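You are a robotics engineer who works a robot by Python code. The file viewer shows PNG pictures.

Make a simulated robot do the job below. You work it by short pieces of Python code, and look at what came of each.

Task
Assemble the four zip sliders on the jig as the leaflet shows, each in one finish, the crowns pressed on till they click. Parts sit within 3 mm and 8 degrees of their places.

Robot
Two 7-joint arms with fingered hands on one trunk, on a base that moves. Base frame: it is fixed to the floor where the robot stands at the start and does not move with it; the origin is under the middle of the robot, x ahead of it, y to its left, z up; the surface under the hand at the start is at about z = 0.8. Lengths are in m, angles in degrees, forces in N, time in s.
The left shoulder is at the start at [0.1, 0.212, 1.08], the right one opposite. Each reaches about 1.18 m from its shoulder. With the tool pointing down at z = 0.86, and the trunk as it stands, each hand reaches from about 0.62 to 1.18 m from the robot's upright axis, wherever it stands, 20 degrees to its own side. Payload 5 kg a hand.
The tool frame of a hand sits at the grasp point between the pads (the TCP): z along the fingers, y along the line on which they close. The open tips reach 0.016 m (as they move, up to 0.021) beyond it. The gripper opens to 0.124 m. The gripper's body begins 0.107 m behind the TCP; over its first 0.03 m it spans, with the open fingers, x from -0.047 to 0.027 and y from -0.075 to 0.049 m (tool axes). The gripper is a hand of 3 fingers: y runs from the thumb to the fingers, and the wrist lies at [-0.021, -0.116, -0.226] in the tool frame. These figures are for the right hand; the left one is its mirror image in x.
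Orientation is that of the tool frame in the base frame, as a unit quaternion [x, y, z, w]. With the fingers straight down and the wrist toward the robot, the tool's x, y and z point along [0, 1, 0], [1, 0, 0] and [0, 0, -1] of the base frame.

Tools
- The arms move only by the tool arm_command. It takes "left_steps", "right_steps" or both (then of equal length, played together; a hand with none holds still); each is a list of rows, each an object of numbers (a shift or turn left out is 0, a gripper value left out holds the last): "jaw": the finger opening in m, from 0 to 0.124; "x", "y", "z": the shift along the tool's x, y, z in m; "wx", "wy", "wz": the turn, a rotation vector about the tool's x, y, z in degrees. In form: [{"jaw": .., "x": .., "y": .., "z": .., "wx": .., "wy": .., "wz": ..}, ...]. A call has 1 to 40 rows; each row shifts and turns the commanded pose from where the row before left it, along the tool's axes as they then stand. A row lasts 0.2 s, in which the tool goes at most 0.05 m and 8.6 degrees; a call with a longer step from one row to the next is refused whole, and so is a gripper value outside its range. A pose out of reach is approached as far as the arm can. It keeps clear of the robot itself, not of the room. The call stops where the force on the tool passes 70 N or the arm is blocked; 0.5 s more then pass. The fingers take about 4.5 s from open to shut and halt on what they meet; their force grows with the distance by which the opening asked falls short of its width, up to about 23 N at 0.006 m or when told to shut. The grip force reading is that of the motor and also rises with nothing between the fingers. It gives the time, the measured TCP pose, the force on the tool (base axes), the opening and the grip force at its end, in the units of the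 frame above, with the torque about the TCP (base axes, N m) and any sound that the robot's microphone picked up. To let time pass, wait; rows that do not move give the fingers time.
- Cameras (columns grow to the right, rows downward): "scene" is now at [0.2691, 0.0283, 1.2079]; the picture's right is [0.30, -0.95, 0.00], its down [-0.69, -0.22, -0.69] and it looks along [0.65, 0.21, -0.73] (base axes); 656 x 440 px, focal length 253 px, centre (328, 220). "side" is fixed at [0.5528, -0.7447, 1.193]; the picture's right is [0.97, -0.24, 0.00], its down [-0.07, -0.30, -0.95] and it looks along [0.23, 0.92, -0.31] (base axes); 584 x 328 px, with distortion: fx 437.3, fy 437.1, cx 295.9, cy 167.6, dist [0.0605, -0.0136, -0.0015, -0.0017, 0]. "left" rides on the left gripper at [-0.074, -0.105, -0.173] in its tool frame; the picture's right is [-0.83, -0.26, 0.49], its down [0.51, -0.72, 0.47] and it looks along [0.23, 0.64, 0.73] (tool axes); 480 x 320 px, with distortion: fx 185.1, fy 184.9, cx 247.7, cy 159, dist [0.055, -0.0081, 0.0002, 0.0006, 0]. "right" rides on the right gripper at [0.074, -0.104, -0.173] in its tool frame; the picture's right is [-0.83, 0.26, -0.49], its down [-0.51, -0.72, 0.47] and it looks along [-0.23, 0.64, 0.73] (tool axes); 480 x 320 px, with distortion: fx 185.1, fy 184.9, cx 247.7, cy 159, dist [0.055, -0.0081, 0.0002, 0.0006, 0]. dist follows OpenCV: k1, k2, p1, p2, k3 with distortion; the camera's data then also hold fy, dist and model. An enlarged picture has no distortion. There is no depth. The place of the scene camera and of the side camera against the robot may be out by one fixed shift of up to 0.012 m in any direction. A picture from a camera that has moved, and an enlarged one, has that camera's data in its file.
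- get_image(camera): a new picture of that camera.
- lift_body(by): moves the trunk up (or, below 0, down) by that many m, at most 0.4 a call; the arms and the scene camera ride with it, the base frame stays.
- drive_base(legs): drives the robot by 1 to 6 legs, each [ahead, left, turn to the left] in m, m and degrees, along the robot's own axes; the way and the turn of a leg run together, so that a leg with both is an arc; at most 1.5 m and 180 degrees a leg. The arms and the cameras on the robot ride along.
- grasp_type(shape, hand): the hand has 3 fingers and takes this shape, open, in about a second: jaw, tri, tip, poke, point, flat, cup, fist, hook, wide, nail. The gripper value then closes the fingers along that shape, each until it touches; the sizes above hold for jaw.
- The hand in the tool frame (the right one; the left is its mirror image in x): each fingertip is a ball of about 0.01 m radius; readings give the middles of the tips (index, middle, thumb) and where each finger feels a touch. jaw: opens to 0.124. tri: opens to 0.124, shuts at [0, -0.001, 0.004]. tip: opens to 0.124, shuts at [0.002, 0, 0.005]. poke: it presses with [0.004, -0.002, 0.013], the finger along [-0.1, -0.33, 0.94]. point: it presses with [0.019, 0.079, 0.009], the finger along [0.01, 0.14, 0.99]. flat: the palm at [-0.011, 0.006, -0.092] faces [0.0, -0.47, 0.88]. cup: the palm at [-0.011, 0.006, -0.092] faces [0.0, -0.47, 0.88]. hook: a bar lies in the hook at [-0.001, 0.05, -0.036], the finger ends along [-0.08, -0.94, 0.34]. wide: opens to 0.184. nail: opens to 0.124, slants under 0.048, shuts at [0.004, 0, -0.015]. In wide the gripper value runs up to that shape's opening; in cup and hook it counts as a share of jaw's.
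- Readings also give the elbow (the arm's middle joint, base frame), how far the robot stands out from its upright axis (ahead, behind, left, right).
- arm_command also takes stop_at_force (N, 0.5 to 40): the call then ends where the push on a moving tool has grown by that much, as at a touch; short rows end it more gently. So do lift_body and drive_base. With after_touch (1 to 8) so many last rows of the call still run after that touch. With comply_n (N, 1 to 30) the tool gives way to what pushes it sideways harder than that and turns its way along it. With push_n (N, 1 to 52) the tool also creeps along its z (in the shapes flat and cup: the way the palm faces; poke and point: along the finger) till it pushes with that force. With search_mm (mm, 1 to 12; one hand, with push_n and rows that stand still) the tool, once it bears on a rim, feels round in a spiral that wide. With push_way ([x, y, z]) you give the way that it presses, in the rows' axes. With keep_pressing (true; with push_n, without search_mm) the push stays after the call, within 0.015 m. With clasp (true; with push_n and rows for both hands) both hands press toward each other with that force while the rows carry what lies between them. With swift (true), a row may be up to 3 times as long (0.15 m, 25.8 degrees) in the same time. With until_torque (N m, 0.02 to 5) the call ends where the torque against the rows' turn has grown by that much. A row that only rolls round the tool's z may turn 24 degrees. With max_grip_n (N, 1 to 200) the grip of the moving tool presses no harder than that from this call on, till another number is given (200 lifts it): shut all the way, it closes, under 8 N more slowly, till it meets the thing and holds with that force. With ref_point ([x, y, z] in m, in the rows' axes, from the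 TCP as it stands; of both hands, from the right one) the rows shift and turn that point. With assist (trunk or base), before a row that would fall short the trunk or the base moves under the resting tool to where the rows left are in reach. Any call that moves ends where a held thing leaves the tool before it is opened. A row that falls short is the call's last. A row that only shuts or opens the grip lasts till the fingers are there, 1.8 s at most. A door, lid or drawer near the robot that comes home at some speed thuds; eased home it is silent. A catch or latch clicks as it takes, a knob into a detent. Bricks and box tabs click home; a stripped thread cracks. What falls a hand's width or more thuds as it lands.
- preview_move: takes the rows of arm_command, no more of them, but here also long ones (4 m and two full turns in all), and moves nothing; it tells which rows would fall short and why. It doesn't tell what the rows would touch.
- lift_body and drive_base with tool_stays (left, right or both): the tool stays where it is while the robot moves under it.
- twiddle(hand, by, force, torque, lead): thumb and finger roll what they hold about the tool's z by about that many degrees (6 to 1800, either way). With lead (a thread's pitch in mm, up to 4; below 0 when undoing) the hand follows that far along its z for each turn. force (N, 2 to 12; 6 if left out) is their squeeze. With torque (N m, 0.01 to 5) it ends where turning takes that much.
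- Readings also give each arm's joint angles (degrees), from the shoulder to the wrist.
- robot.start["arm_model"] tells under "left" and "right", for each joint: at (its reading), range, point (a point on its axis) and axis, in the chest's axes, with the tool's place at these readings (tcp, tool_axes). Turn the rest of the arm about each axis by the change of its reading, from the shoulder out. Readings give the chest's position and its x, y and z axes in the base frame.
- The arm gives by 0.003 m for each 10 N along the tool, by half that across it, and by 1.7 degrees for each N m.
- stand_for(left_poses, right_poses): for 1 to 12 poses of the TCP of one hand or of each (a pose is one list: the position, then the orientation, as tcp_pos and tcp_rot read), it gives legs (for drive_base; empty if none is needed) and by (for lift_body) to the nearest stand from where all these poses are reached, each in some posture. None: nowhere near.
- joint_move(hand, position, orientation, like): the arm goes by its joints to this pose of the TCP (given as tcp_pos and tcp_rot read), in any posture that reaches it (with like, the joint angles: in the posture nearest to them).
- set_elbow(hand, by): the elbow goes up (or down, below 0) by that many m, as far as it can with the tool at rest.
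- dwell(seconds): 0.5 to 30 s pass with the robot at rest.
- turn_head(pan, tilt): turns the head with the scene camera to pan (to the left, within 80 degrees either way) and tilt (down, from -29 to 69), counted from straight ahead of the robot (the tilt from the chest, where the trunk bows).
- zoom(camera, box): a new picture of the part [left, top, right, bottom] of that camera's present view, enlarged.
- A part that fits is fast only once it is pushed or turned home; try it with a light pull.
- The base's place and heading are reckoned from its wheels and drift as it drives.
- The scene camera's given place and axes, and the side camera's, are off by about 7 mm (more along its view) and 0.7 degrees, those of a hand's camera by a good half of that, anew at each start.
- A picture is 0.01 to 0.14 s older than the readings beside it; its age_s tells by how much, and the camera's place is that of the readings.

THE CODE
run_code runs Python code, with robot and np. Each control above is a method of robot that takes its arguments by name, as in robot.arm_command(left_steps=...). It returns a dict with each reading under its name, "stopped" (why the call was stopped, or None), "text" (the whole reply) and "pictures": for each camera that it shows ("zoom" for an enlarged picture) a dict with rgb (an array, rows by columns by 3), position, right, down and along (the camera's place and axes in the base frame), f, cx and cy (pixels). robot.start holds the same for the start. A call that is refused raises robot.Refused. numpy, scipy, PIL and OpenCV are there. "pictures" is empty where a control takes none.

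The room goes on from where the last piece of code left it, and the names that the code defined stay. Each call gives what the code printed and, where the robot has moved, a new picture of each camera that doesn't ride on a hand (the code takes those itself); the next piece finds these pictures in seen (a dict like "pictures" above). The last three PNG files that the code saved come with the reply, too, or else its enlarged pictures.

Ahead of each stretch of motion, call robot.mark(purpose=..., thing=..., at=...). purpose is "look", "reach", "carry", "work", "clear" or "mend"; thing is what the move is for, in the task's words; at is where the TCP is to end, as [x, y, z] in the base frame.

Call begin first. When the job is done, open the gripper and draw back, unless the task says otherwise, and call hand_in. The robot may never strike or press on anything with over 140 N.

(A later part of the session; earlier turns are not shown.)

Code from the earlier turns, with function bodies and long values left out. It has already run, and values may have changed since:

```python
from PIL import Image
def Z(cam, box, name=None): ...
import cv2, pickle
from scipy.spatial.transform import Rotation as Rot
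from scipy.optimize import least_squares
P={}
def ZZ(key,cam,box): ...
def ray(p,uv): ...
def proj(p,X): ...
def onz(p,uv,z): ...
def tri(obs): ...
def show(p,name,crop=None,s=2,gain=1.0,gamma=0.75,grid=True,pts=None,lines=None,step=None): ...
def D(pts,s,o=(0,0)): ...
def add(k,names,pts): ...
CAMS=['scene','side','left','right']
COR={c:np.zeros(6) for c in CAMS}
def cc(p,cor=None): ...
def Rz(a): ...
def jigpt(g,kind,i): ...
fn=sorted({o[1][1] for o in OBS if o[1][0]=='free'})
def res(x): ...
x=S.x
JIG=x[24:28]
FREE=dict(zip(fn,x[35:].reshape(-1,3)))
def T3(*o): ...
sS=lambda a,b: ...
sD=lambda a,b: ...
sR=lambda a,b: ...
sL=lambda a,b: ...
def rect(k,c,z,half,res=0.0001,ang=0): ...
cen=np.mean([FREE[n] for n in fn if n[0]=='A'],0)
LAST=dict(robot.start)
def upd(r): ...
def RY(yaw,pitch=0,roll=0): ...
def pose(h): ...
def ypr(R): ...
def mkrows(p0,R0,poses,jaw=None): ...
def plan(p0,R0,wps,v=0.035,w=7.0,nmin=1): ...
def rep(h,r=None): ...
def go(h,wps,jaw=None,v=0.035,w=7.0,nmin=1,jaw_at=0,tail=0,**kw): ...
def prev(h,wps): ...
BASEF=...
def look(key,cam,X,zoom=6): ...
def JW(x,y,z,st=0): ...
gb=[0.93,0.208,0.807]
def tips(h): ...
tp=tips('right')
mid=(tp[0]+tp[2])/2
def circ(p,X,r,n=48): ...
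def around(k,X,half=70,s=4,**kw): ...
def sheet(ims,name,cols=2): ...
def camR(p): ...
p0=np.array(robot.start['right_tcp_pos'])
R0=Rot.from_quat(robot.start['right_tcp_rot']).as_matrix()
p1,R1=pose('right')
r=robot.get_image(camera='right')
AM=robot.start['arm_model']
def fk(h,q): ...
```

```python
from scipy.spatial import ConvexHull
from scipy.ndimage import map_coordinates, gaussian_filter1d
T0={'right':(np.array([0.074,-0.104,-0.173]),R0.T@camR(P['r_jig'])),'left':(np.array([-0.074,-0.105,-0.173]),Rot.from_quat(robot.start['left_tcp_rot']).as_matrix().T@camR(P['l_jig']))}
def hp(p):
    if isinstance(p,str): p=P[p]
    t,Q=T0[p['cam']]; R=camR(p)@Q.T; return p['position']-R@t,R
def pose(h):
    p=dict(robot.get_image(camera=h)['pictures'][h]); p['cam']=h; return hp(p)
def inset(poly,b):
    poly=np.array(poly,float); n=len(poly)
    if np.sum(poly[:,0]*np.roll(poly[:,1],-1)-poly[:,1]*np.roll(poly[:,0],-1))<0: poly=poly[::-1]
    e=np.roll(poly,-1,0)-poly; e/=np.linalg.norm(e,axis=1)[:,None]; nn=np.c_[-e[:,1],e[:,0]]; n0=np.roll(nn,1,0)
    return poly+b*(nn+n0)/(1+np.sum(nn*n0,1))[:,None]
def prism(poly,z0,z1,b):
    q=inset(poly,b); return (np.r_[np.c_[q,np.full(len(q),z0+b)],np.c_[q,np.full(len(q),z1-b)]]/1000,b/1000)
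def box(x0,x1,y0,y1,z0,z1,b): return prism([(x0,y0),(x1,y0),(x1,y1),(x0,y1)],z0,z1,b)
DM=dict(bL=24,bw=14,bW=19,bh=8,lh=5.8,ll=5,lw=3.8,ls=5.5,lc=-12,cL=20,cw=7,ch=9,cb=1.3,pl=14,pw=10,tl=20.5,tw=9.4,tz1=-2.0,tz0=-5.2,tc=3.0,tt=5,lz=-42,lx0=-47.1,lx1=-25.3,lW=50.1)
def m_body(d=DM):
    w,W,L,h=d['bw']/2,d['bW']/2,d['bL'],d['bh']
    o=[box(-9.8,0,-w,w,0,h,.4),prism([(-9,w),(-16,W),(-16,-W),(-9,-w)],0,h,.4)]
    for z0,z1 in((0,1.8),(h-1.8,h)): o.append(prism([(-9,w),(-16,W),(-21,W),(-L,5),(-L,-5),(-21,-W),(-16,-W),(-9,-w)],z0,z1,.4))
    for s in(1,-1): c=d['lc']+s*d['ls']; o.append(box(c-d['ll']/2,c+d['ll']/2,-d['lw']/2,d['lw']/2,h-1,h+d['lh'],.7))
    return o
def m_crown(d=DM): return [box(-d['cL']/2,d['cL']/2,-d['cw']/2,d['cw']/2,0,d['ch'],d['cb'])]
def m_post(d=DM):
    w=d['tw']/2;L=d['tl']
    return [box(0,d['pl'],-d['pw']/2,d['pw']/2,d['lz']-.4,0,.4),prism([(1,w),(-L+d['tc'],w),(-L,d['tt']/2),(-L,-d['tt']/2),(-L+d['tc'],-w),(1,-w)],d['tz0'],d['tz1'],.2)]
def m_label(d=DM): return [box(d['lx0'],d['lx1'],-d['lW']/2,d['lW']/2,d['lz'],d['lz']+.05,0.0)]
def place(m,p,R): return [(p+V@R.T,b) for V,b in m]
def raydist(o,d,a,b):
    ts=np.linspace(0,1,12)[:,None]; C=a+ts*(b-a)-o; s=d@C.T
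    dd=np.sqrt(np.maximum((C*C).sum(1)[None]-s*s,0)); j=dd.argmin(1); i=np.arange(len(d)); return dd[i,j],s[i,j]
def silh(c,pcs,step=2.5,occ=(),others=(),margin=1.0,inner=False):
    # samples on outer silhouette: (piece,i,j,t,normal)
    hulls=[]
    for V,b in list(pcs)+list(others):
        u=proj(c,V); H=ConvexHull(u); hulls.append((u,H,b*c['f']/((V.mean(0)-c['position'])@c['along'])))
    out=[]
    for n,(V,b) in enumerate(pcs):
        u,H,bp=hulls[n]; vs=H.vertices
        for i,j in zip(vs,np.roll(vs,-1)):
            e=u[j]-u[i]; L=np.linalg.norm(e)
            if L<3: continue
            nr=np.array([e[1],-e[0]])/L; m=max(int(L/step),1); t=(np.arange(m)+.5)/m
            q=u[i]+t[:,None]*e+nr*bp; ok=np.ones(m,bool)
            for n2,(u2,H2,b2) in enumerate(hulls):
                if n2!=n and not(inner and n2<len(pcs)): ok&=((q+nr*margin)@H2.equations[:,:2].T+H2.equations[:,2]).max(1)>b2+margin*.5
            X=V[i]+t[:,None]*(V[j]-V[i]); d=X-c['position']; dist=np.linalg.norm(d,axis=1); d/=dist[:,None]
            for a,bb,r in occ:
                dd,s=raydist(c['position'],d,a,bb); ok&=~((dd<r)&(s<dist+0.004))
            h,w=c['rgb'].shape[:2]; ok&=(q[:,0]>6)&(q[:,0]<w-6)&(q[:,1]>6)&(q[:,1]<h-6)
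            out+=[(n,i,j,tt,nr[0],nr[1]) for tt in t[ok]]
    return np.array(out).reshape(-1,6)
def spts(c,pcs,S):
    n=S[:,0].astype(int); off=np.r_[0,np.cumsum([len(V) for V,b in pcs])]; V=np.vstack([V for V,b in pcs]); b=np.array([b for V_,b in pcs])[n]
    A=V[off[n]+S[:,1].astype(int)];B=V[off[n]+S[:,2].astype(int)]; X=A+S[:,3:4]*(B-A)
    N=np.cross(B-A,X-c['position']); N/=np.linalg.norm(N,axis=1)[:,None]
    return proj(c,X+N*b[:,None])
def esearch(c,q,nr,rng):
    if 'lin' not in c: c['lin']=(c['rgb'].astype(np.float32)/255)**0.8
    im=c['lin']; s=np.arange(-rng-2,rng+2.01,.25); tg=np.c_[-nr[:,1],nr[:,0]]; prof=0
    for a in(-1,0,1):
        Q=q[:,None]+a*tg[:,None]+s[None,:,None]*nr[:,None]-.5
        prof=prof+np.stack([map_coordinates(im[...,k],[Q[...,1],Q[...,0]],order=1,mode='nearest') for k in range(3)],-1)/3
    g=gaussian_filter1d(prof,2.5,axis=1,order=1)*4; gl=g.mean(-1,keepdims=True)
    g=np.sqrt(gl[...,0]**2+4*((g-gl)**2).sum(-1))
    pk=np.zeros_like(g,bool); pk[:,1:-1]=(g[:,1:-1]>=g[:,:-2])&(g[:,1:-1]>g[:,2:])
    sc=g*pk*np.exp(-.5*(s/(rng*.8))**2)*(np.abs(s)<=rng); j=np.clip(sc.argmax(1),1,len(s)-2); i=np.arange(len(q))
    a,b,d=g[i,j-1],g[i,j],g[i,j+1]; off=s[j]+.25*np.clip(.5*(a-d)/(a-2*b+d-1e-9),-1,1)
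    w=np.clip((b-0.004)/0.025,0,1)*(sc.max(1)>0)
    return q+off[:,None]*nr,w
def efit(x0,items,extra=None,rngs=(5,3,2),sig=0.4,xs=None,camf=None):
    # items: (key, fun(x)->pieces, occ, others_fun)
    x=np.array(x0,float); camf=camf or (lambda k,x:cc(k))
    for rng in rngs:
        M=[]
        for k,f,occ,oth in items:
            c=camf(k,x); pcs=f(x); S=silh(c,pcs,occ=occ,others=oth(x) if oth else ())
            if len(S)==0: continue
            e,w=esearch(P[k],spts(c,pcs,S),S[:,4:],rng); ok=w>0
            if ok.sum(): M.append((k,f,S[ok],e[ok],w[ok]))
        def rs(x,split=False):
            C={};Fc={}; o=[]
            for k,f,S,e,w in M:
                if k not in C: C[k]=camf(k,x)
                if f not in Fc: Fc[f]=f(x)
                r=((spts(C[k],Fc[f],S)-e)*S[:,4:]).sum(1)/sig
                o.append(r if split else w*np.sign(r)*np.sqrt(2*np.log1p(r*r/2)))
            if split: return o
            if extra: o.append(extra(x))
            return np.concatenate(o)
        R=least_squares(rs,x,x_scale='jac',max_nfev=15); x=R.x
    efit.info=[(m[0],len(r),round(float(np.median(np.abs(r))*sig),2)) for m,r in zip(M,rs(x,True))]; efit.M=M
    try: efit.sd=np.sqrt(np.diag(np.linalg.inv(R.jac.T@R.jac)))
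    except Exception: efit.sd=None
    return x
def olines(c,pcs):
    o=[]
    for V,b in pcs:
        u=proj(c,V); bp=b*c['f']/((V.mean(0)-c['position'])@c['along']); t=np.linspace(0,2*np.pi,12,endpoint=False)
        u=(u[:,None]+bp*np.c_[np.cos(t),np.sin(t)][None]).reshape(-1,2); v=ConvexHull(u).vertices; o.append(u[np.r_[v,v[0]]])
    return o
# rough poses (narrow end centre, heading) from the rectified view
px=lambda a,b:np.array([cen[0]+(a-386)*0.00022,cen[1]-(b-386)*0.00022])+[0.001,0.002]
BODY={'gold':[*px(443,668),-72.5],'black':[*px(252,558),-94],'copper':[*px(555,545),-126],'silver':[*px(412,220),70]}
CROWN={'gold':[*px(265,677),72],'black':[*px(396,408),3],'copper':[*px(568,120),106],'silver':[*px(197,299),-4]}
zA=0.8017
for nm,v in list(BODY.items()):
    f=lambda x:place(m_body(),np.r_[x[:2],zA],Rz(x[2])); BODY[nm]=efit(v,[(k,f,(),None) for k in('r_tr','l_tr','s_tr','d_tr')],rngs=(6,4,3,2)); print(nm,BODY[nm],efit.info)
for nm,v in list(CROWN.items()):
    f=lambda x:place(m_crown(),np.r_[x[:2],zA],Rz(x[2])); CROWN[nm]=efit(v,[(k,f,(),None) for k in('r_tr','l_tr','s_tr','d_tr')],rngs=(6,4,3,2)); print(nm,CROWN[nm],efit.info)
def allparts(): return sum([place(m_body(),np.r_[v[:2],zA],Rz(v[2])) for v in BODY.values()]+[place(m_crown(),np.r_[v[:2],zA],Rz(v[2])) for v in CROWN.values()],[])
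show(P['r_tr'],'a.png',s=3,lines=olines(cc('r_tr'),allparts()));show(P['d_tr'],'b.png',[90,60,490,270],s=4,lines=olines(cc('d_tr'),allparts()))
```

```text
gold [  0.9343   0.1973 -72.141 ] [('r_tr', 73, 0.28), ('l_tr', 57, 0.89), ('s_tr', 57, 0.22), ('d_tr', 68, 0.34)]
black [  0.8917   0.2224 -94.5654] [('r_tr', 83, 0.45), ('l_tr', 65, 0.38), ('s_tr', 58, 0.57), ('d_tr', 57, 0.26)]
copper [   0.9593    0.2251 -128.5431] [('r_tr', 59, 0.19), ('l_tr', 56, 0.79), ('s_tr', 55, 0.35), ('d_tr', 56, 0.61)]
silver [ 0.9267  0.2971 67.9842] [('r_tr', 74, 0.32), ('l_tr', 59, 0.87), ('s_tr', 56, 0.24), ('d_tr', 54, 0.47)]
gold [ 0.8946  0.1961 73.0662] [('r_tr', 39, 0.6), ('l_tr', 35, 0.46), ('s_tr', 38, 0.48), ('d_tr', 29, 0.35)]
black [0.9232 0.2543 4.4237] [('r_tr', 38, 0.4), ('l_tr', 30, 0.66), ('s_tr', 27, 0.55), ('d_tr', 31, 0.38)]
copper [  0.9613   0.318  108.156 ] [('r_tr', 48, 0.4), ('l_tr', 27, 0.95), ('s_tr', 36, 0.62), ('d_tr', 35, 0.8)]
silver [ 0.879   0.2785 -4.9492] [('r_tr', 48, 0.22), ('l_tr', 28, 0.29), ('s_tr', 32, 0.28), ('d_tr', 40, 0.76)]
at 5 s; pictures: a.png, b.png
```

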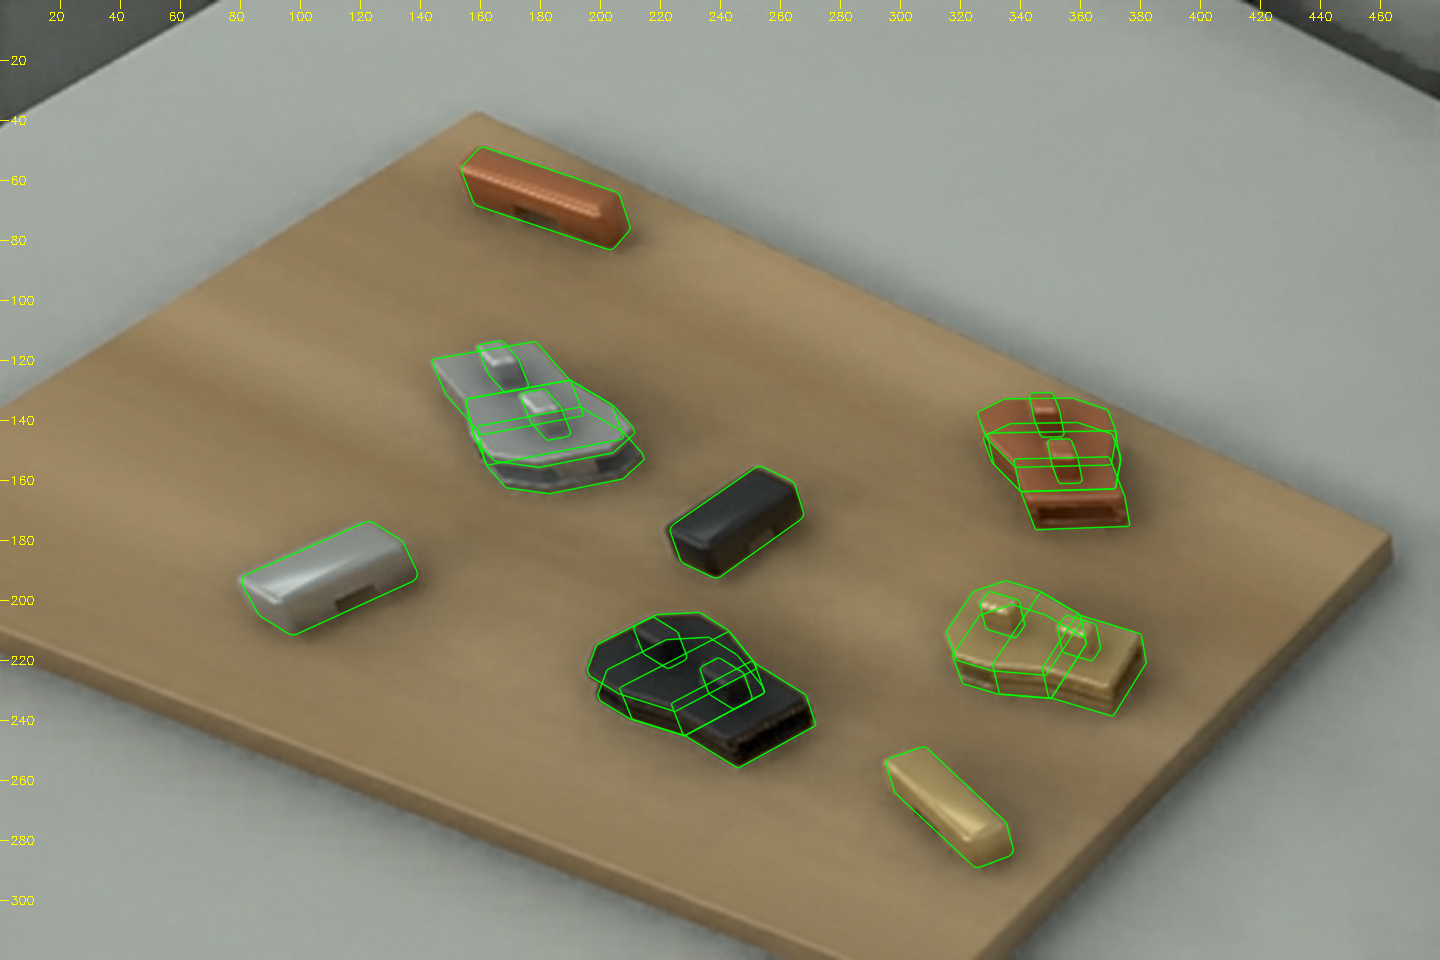

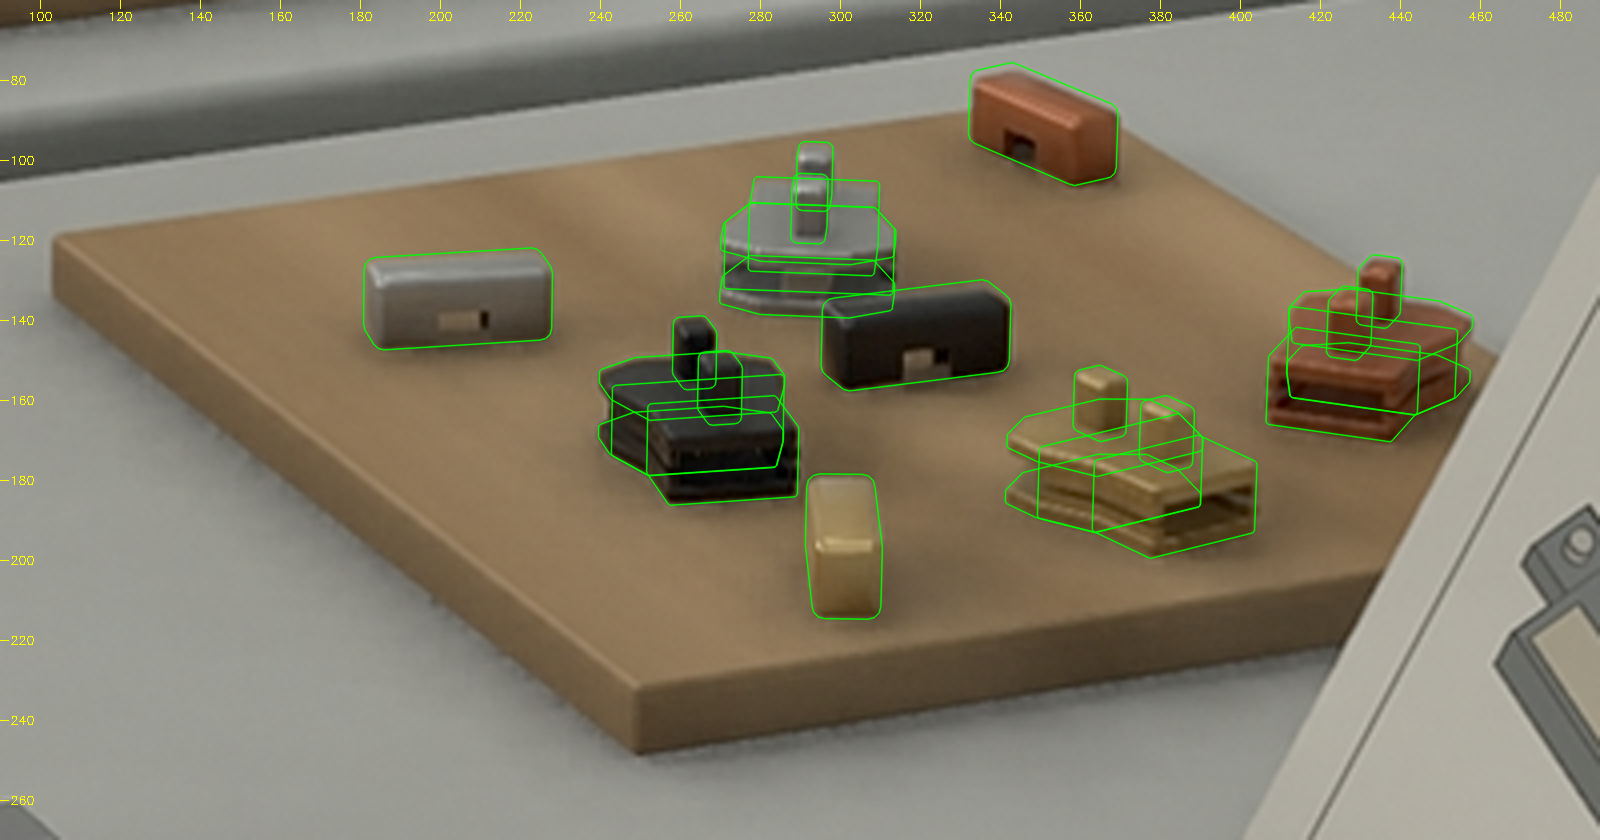

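```python
import time
TIPS1=tips('right')
FT=[]
def addft(k,i,pts,C): 
    for q in pts: FT.append((k,i,q,C[i]))
addft('r1_f',0,D([(256,180),(258,205),(272,235),(295,252),(320,258),(350,254),(380,236)],2,(88,8)),TIPS1)
addft('r1_f',2,D([(147,525),(152,560),(162,490),(190,448),(225,422)],2,(88,8)),TIPS1)
addft('l1_f',0,D([(872,255),(877,280),(872,305),(850,335),(820,349),(790,351),(765,340)],4,(165-150,84)),TIPS1)
addft('l1_f',2,D([(976,385),(980,420),(1000,447),(1030,460)],4,(165-150,84)),TIPS1)
addft('s1_f',2,D([(249,1090),(258,1120),(280,1143),(429,1095),(420,1125)],4,(255,146-150)),TIPS1)
addft('d1',0,D([(966,930),(967,960),(980,985),(1000,1000),(1030,1007),(1060,1001),(1085,985)],3,(197-200,13-200)),TIPS1)
addft('d1',2,D([(861,985),(856,1015),(838,1045),(810,1061),(695,985),(702,1015)],3,(197-200,13-200)),TIPS1)
add('r1_tray',['AFL','ANL'],D([(617,99),(117,499)],3))
def ftres(cor,rad):
    C={k:cc(k,cor) for k in {f[0] for f in FT}}; o=[]
    for k,i,q,X in FT:
        a,d=ray(C[k],q); o.append((np.linalg.norm(np.cross(X-a,d))-rad[i//2])/0.0007)
    return np.array(o)
S=least_squares(lambda y:np.r_[res(y[:-2]),(y[28]-0.06)/1e-5,ftres({c:y[6*i:6*i+6] for i,c in enumerate(CAMS)},y[-2:])],np.r_[x,.0092,.0104],x_scale='jac'); y=S.x
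for i,c in enumerate(CAMS): COR[c]=y[6*i:6*i+6]; print(c,np.degrees(COR[c][:3]),COR[c][3:]*1000)
old=FREE; JIG=y[24:28];print(JIG,y[28:35]*1000,y[-2:]); FREE=dict(zip(fn,y[35:-2].reshape(-1,3))); print(FREE); print((ftres(COR,y[-2:])*.7).round(1))
sh=np.mean([FREE[n]-old[n] for n in fn[:4]],0); zA+=sh[2]
for d_ in(BODY,CROWN):
    for v in d_.values(): v[:2]+=sh[:2]
print(sh)
show(P['r1_tray'],'a.png',s=3,lines=olines(cc('r1_tray'),allparts()))
show(P['d_post'],'b.png',[80,0,440,328],s=4,lines=olines(cc('d_post'),sum([place(m_post()+m_label(),JW(0,0,0,i),Rz(JIG[3])) for i in range(4)],[])))
```

```text
scene [-0.5165  0.2426  0.3913] [-11.5511  -5.6114  10.3863]
side [-0.0958  0.2787  0.451 ] [ 1.0805 -2.0242  3.5142]
left [-0.2199  0.2205 -0.0137] [-6.1334  2.02   -6.8515]
right [-0.519  -0.1661 -0.1115] [ 2.8851 -4.525  -6.4893]
[0.7465 0.1112 0.854  8.5419] [ 59.9953  13.5485   9.5879 -47.2012 -25.4959  50.1455 -41.8389] [0.0085 0.0108]
{'AFL': array([0.971 , 0.3427, 0.8089]), 'AFR': array([0.9914, 0.1951, 0.8087]), 'ANL': array([0.8433, 0.3247, 0.8091]), 'ANR': array([0.8638, 0.1774, 0.8089]), 'BFL': array([0.6885, 0.0195, 0.8096]), 'BFR': array([ 0.7106, -0.1285,  0.8096]), 'BNL': array([0.5613, 0.0009, 0.8096]), 'BNR': array([ 0.5833, -0.1476,  0.8096])}
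[ 0.3  0.  -0.1 -0.2 -0.4 -0.2  0.3  0.3  0.6 -0.9 -1.  -0.4 -0.2 -0.4
 -0.5 -0.5 -0.5 -0.1  0.3  0.2  0.5  0.4 -0.1 -0.1  0.3  0.2 -0.   0.7
 -0.4 -0.3 -0.1  0.1  0.5  1.   1.7 -0.4 -0.5 -0.3 -0.5  0.8  0.4]
[-0.0019  0.002   0.0072]
at 5 s; pictures: a.png, b.png
```

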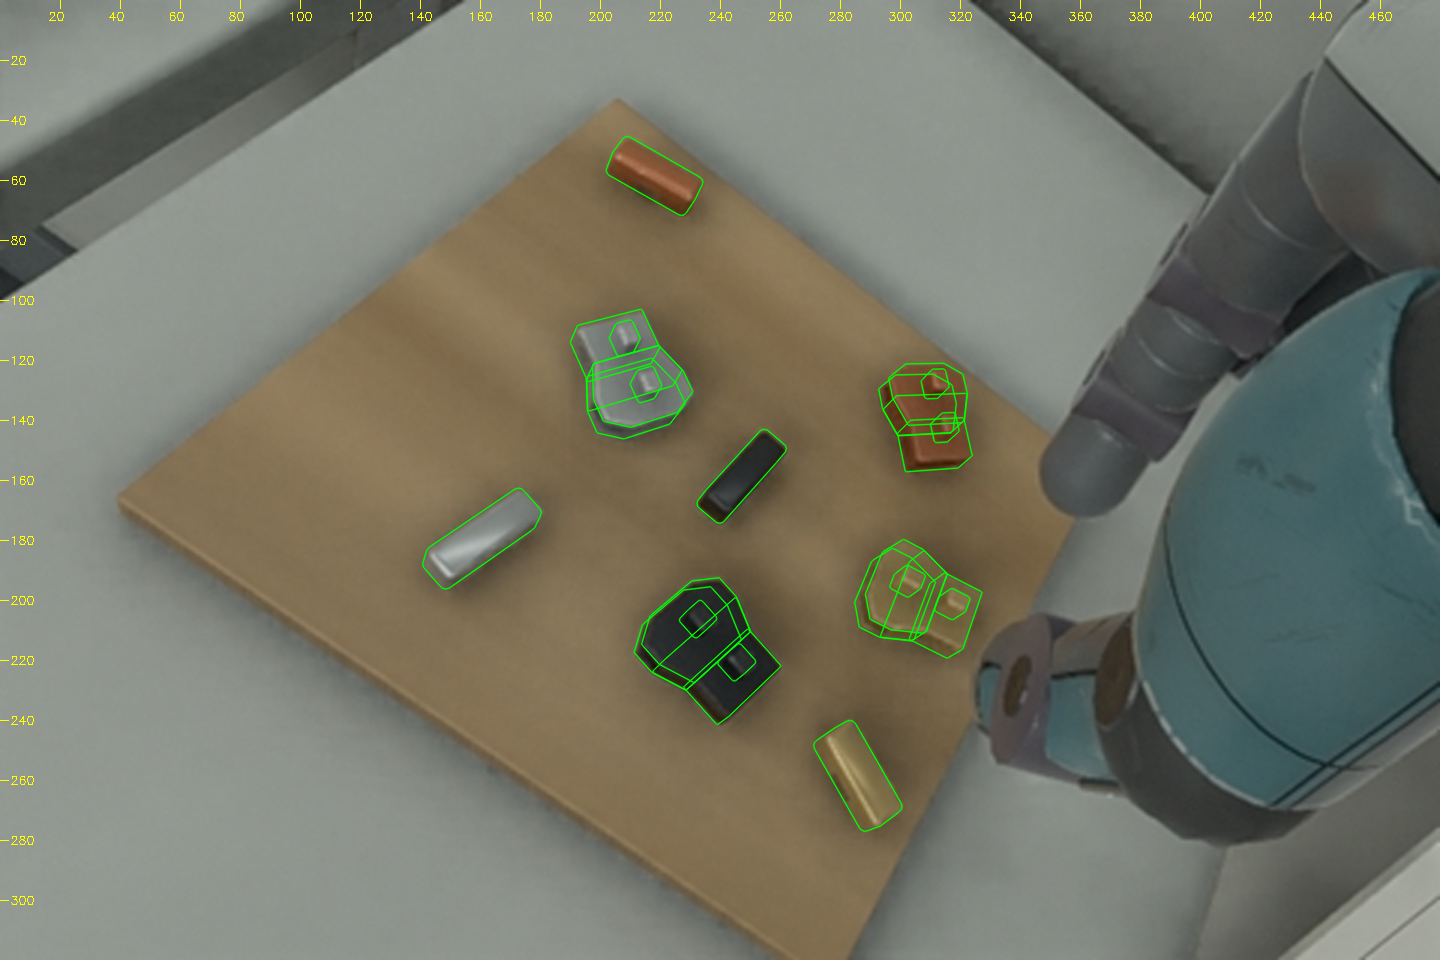

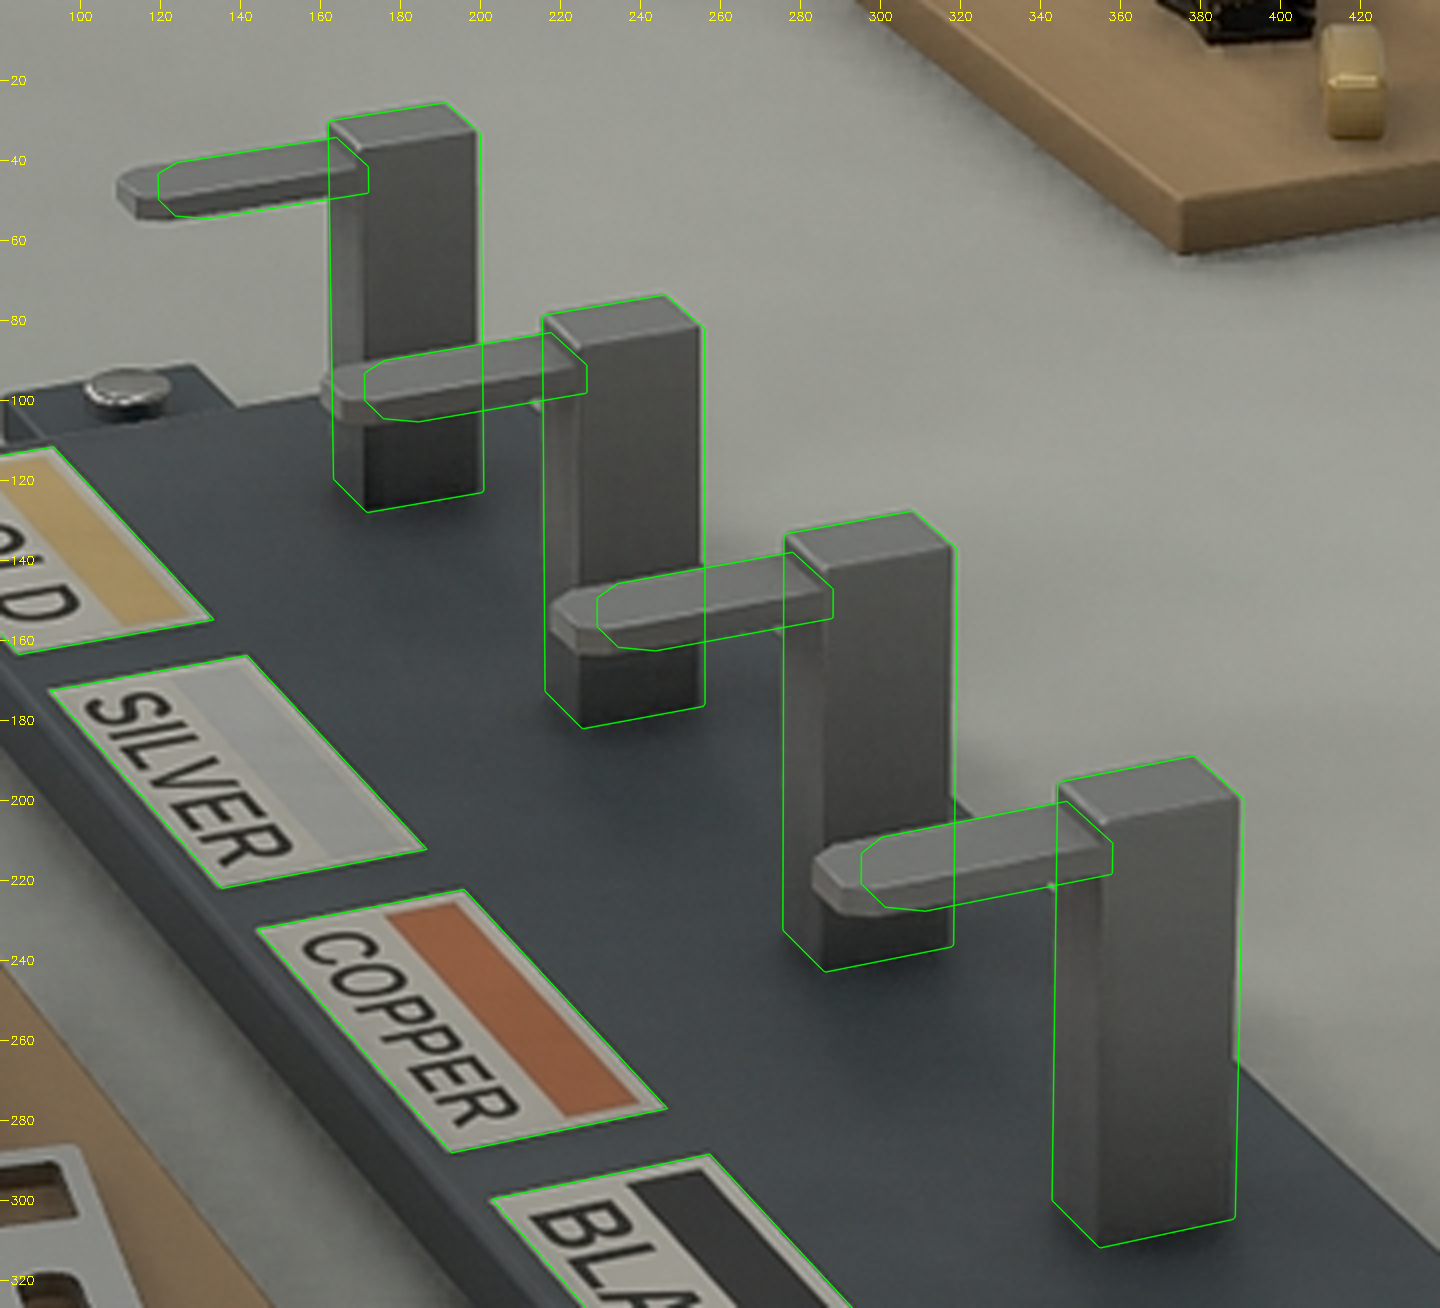

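```python
DM['tl']=25.0; DM['tw']=9.2
NM=['gold','silver','copper','black']
dk=['bL','bw','bW','bh','lh','cL','cw','ch','pl','pw','tl','tw','tz1','tz0','tc','tt','lz','lx0','lx1','lW']
FA=np.array([FREE[n] for n in fn[:4]]); TRA=np.r_[FA.mean(0)[:2],8.0,130,150,8]
def unpack(x):
    return dict(cor={c:x[6*i:6*i+6] for i,c in enumerate(CAMS)},J=x[24:28],zA=x[28],B=x[29:41].reshape(4,3),C=x[41:53].reshape(4,3),T=x[53:59],rad=x[59:61],e=x[61:67],d={**DM,**dict(zip(dk,x[67:]))})
xg=np.r_[np.concatenate([COR[c] for c in CAMS]),JIG,zA,np.ravel([BODY[n] for n in NM]),np.ravel([CROWN[n] for n in NM]),TRA,.0085,.0108,np.zeros(6),[DM[k] for k in dk]]
def fparts(x):
    u=unpack(x); mb,mc=m_body(u['d']),m_crown(u['d'])
    return sum([place(mb,np.r_[v[:2],u['zA']],Rz(v[2])) for v in u['B']]+[place(mc,np.r_[v[:2],u['zA']],Rz(v[2])) for v in u['C']],[])
def fposts(x):
    u=unpack(x); m=m_post(u['d'])+m_label(u['d']); R=Rz(u['J'][3]); return sum([place(m,u['J'][:3]+R@[0,-.06*i,0],R) for i in range(4)],[])
def ftray(x):
    u=unpack(x);T=u['T']; return place([box(-T[3]/2,T[3]/2,-T[4]/2,T[4]/2,-T[5],0,.8)],np.r_[T[:2],u['zA']],Rz(T[2]))
def camg(k,x):
    u=unpack(x); cor=dict(u['cor'])
    if k.startswith('r1'): cor['right']=cor['right']+u['e']
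    return cc(k,cor)
def exg(x):
    u=unpack(x); r=[]
    for c in CAMS:
        s=(0.5,0.008) if c in('scene','side') else (0.3,0.004)
        r+=list(u['cor'][c][:3]/np.radians(s[0]))+list(u['cor'][c][3:]/s[1])
    return np.r_[r,ftres(u['cor'],u['rad']),u['e'][:3]/np.radians(.02),u['e'][3:]/.0001]
def occl(h,p=None,R=None,ft=None):
    if p is None: p,R=pose(h)
    ft=np.array(ft if ft is not None else LAST[h+'_fingertips']); m=1 if h=='right' else -1; W=lambda v:p+R@np.array(v)
    i,t=ft[0],ft[2]
    return [(W(i),W(i+[0,.007,-.016]),.0105),(W(i+[0,.007,-.016]),W(i+[.005*m,.02,-.06]),.015),(W(t),W(t+[0,-.004,-.022]),.0125),(W(t+[0,-.004,-.022]),W(t+[0,-.012,-.05]),.018),(W(t+[0,-.012,-.06]),W([0,-.04,-.12]),.024),(W(ft[1]),W(ft[1]+[0,.045,0]),.026)]
OC1=occl('right')
items=[(k,fparts,(),None) for k in('r_tr','l_tr','s_tr','d_tr')]+[(k,fparts,OC1,None) for k in('r1_g','r1_k','r1_s','r1_c','r1_cc')]
items+=[(k,ftray,(),fparts) for k in('r_tr','l_tr','s_tr','d_tr')]+[('r1_tray',ftray,OC1,fparts)]
items+=[(k,fposts,(),None) for k in('s_jig','s_j01','d_post','d_jig','r_j01','r_j23','l_jig')]
t=time.time(); xg=efit(xg,items,exg,rngs=(4,2.5,2),camf=camg); print(time.time()-t,efit.info)
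u=unpack(xg); COR=u['cor'];JIG=u['J'];zA=u['zA'];DM=u['d'];BODY=dict(zip(NM,u['B']));CROWN=dict(zip(NM,u['C']));TRA=u['T']
for c in CAMS: print(c,np.degrees(COR[c][:3]),COR[c][3:]*1000)
print(JIG,zA,TRA,u['rad'],np.degrees(u['e'][:3]),u['e'][3:]*1000,{k:round(float(v),2) for k,v in DM.items()},BODY,CROWN,(ftres(COR,u['rad'])*.7).round(1),sep='\n')
show(P['r1_g'],'a.png',s=3,lines=olines(cc('r1_g'),fparts(xg)))
show(P['d_post'],'b.png',[80,0,440,328],s=4,lines=olines(cc('d_post'),fposts(xg)))
sheet([around('d_tr',np.r_[BODY[n][:2],zA+.005],36,s=10,gamma=.6) for n in('gold','copper')],'c.png')
```

```text
32.616655349731445 [('r_tr', 454, 0.2), ('l_tr', 356, 0.26), ('s_tr', 357, 0.22), ('d_tr', 360, 0.18), ('r1_g', 435, 0.14), ('r1_k', 383, 0.17), ('r1_s', 402, 0.16), ('r1_c', 407, 0.11), ('r1_cc', 174, 0.15), ('r_tr', 382, 0.06), ('l_tr', 360, 0.07), ('s_tr', 331, 0.1), ('d_tr', 307, 0.06), ('r1_tray', 292, 0.06), ('s_jig', 832, 0.14), ('s_j01', 906, 0.1), ('d_post', 805, 0.08), ('d_jig', 692, 0.1), ('r_j01', 641, 0.09), ('r_j23', 578, 0.06), ('l_jig', 705, 0.2)]
scene [-0.1626  0.145   0.1568] [-9.2409 -1.6625 12.182 ]
side [0.0009 0.1233 0.1842] [4.4885 0.1859 3.9604]
left [-0.1312  0.0642 -0.2651] [-3.6541  3.6538 -6.3539]
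right [-0.2099 -0.0311 -0.2361] [ 2.6614 -3.5808 -6.6293]
[0.7474 0.1106 0.8536 8.7637]
0.8091159794257061
[  0.9183   0.2604   8.0371 129.4185 149.4577   8.0469]
[0.0083 0.0108]
[ 0.0394 -0.0163  0.0427]
[-0.2126 -0.2474  0.0754]
{'bL': 23.88, 'bw': 13.93, 'bW': 18.87, 'bh': 7.68, 'lh': 5.9, 'll': 5.0, 'lw': 3.8, 'ls': 5.5, 'lc': -12.0, 'cL': 19.74, 'cw': 6.96, 'ch': 8.47, 'cb': 1.3, 'pl': 13.71, 'pw': 9.82, 'tl': 24.89, 'tw': 9.63, 'tz1': -2.28, 'tz0': -5.07, 'tc': 2.81, 'tt': 6.02, 'lz': -42.31, 'lx0': -47.2, 'lx1': -25.05, 'lW': 50.15}
{'gold': array([  0.9335,   0.1998, -71.2062]), 'silver': array([ 0.9252,  0.2991, 68.3144]), 'copper': array([   0.9582,    0.2276, -128.2621]), 'black': array([  0.8905,   0.2244, -94.0748])}
{'gold': array([ 0.8937,  0.1986, 73.1459]), 'silver': array([ 0.8777,  0.2805, -4.7176]), 'copper': array([  0.96  ,   0.3204, 107.9794]), 'black': array([0.9219, 0.2566, 3.9651])}
[ 0.2 -0.2 -0.3 -0.5 -0.5 -0.1  0.6 -0.1  0.2 -1.2 -1.1 -0.2 -0.3 -0.5
 -0.5 -0.5 -0.3  0.2  0.7  0.4  0.7  0.6 -0.  -0.3  0.1 -0.1  0.   0.6
 -0.5 -0.6 -0.4 -0.1  0.4  1.1  2.   0.2  0.1  0.1 -0.3  0.4 -0. ]
d_tr crop origin 355 149 s 10
d_tr crop origin 386 121 s 10
at 5 s; pictures: a.png, b.png, c.png
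```

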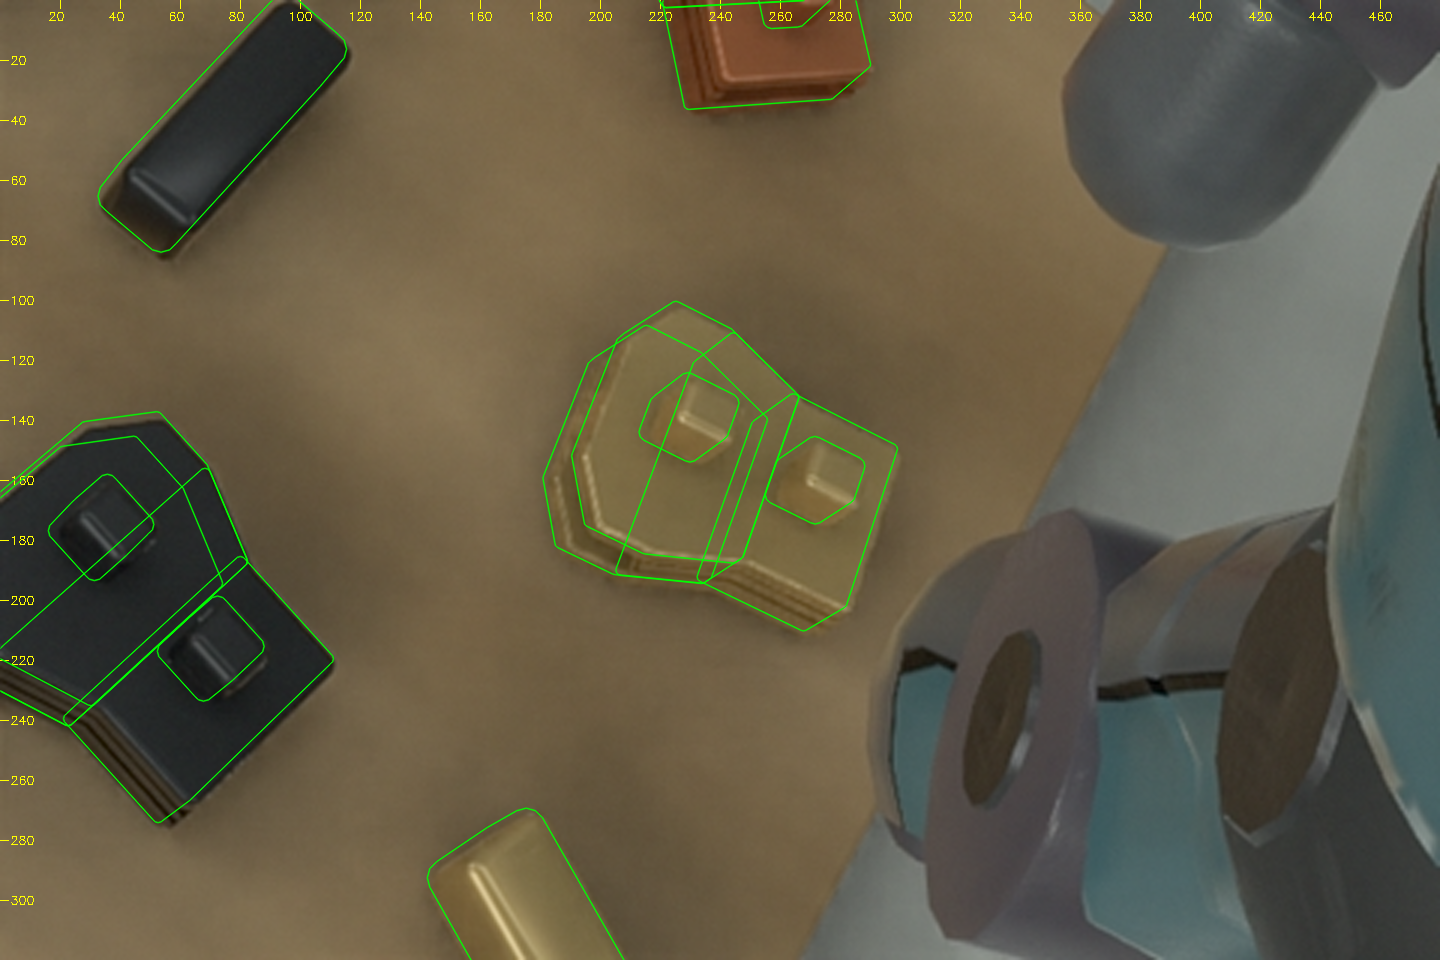

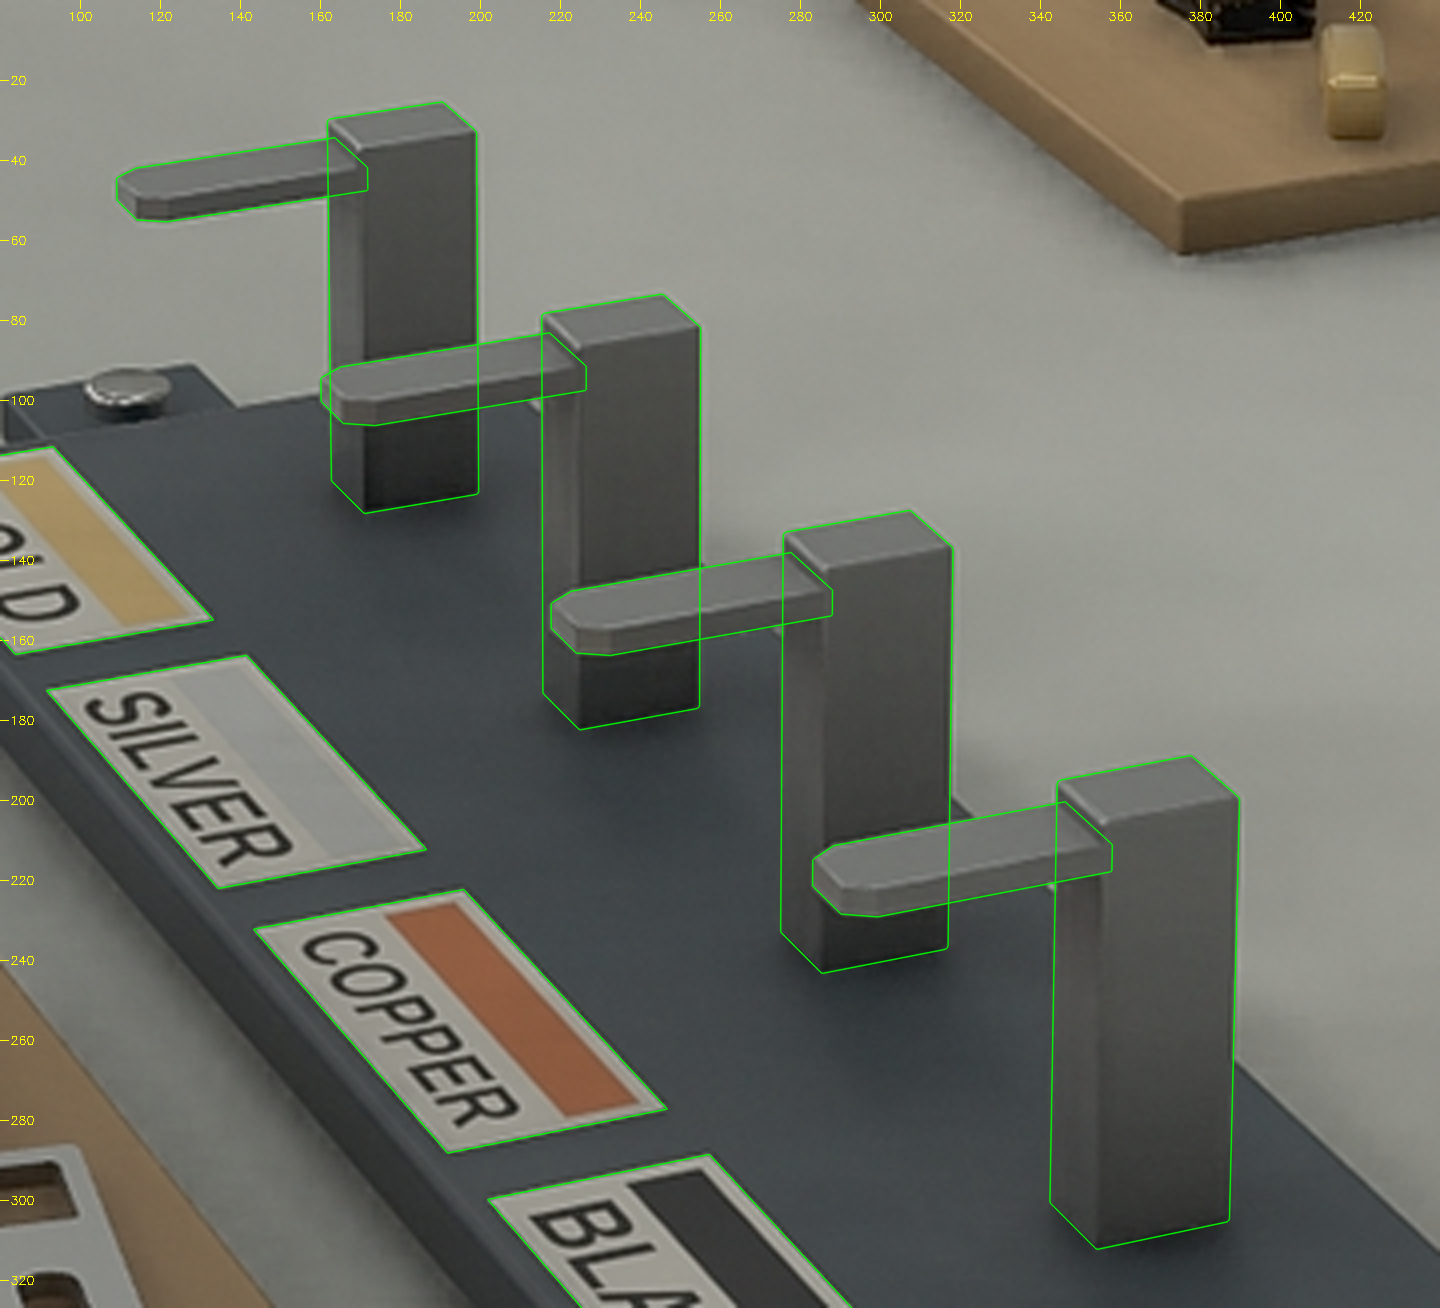

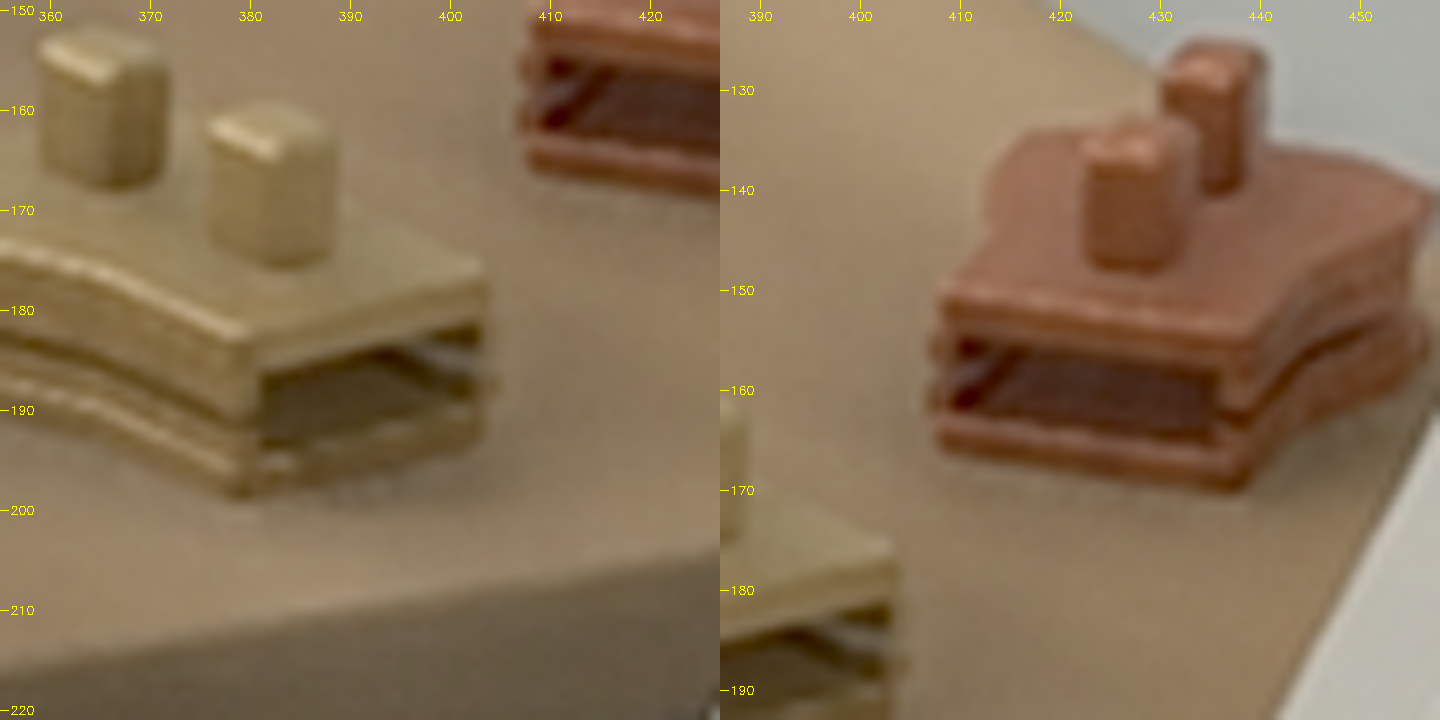

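```python
def BW(v,x,y=0,z=0): return np.r_[v[:2],zA]+Rz(v[2])@np.array([x,y,z])
Rg=RY(16); pg=BW(BODY['gold'],-0.0068)-Rg@np.array([0.001,0,0]); pg[2]=0.8262
print(pg)
r=go('right',[(pg+[0,0,0.012],Rg),(pg,Rg)],v=0.010)
X=BW(BODY['gold'],-0.008,0,0.006)
look('r2','right',X);look('d2','side',X);look('l2','left',X);look('s2','scene',X)
tp=tips('right')
def ov(k,pcs,tp=None):
    L=olines(cc(k),pcs)
    if tp is not None: L+=[circ(cc(k),tp[0],0.0085),circ(cc(k),tp[2],0.0108)]
    return L
pc=place(m_body(DM),BW(BODY['gold'],0),Rz(BODY['gold'][2]))
sheet([around(k,X,hh,s=ss,lines=ov(k,pc[3:4],tp)) for k,hh,ss in(('r2',120,3),('l2',60,6),('s2',60,6),('d2',72,5))],'a.png')
```

```text
[0.9316 0.2053 0.8262]
right t 6.4 stop None p [0.931  0.2066 0.8266] ypr [16.11  0.52 -0.02] F [0.7, 0.0, 0.1] gap 0.0236 grip 0.0 
  tips [[0.0019, 0.0205, 0.0044], [-0.0127, -0.0049, -0.0575], [-0.0005, -0.0227, 0.0029]] q [115.3, 3.4, -74.6, 65.1, 48.3, -71.2, 45.4]
  extra {"right joints allow a turn about the tool's z of": [80.0, -80.0]}
r2 crop origin 121 38 s 3
l2 crop origin 181 98 s 6
s2 crop origin 265 158 s 6
d2 crop origin 218 93 s 5
at 6 s; pictures: scene, side, a.png
```

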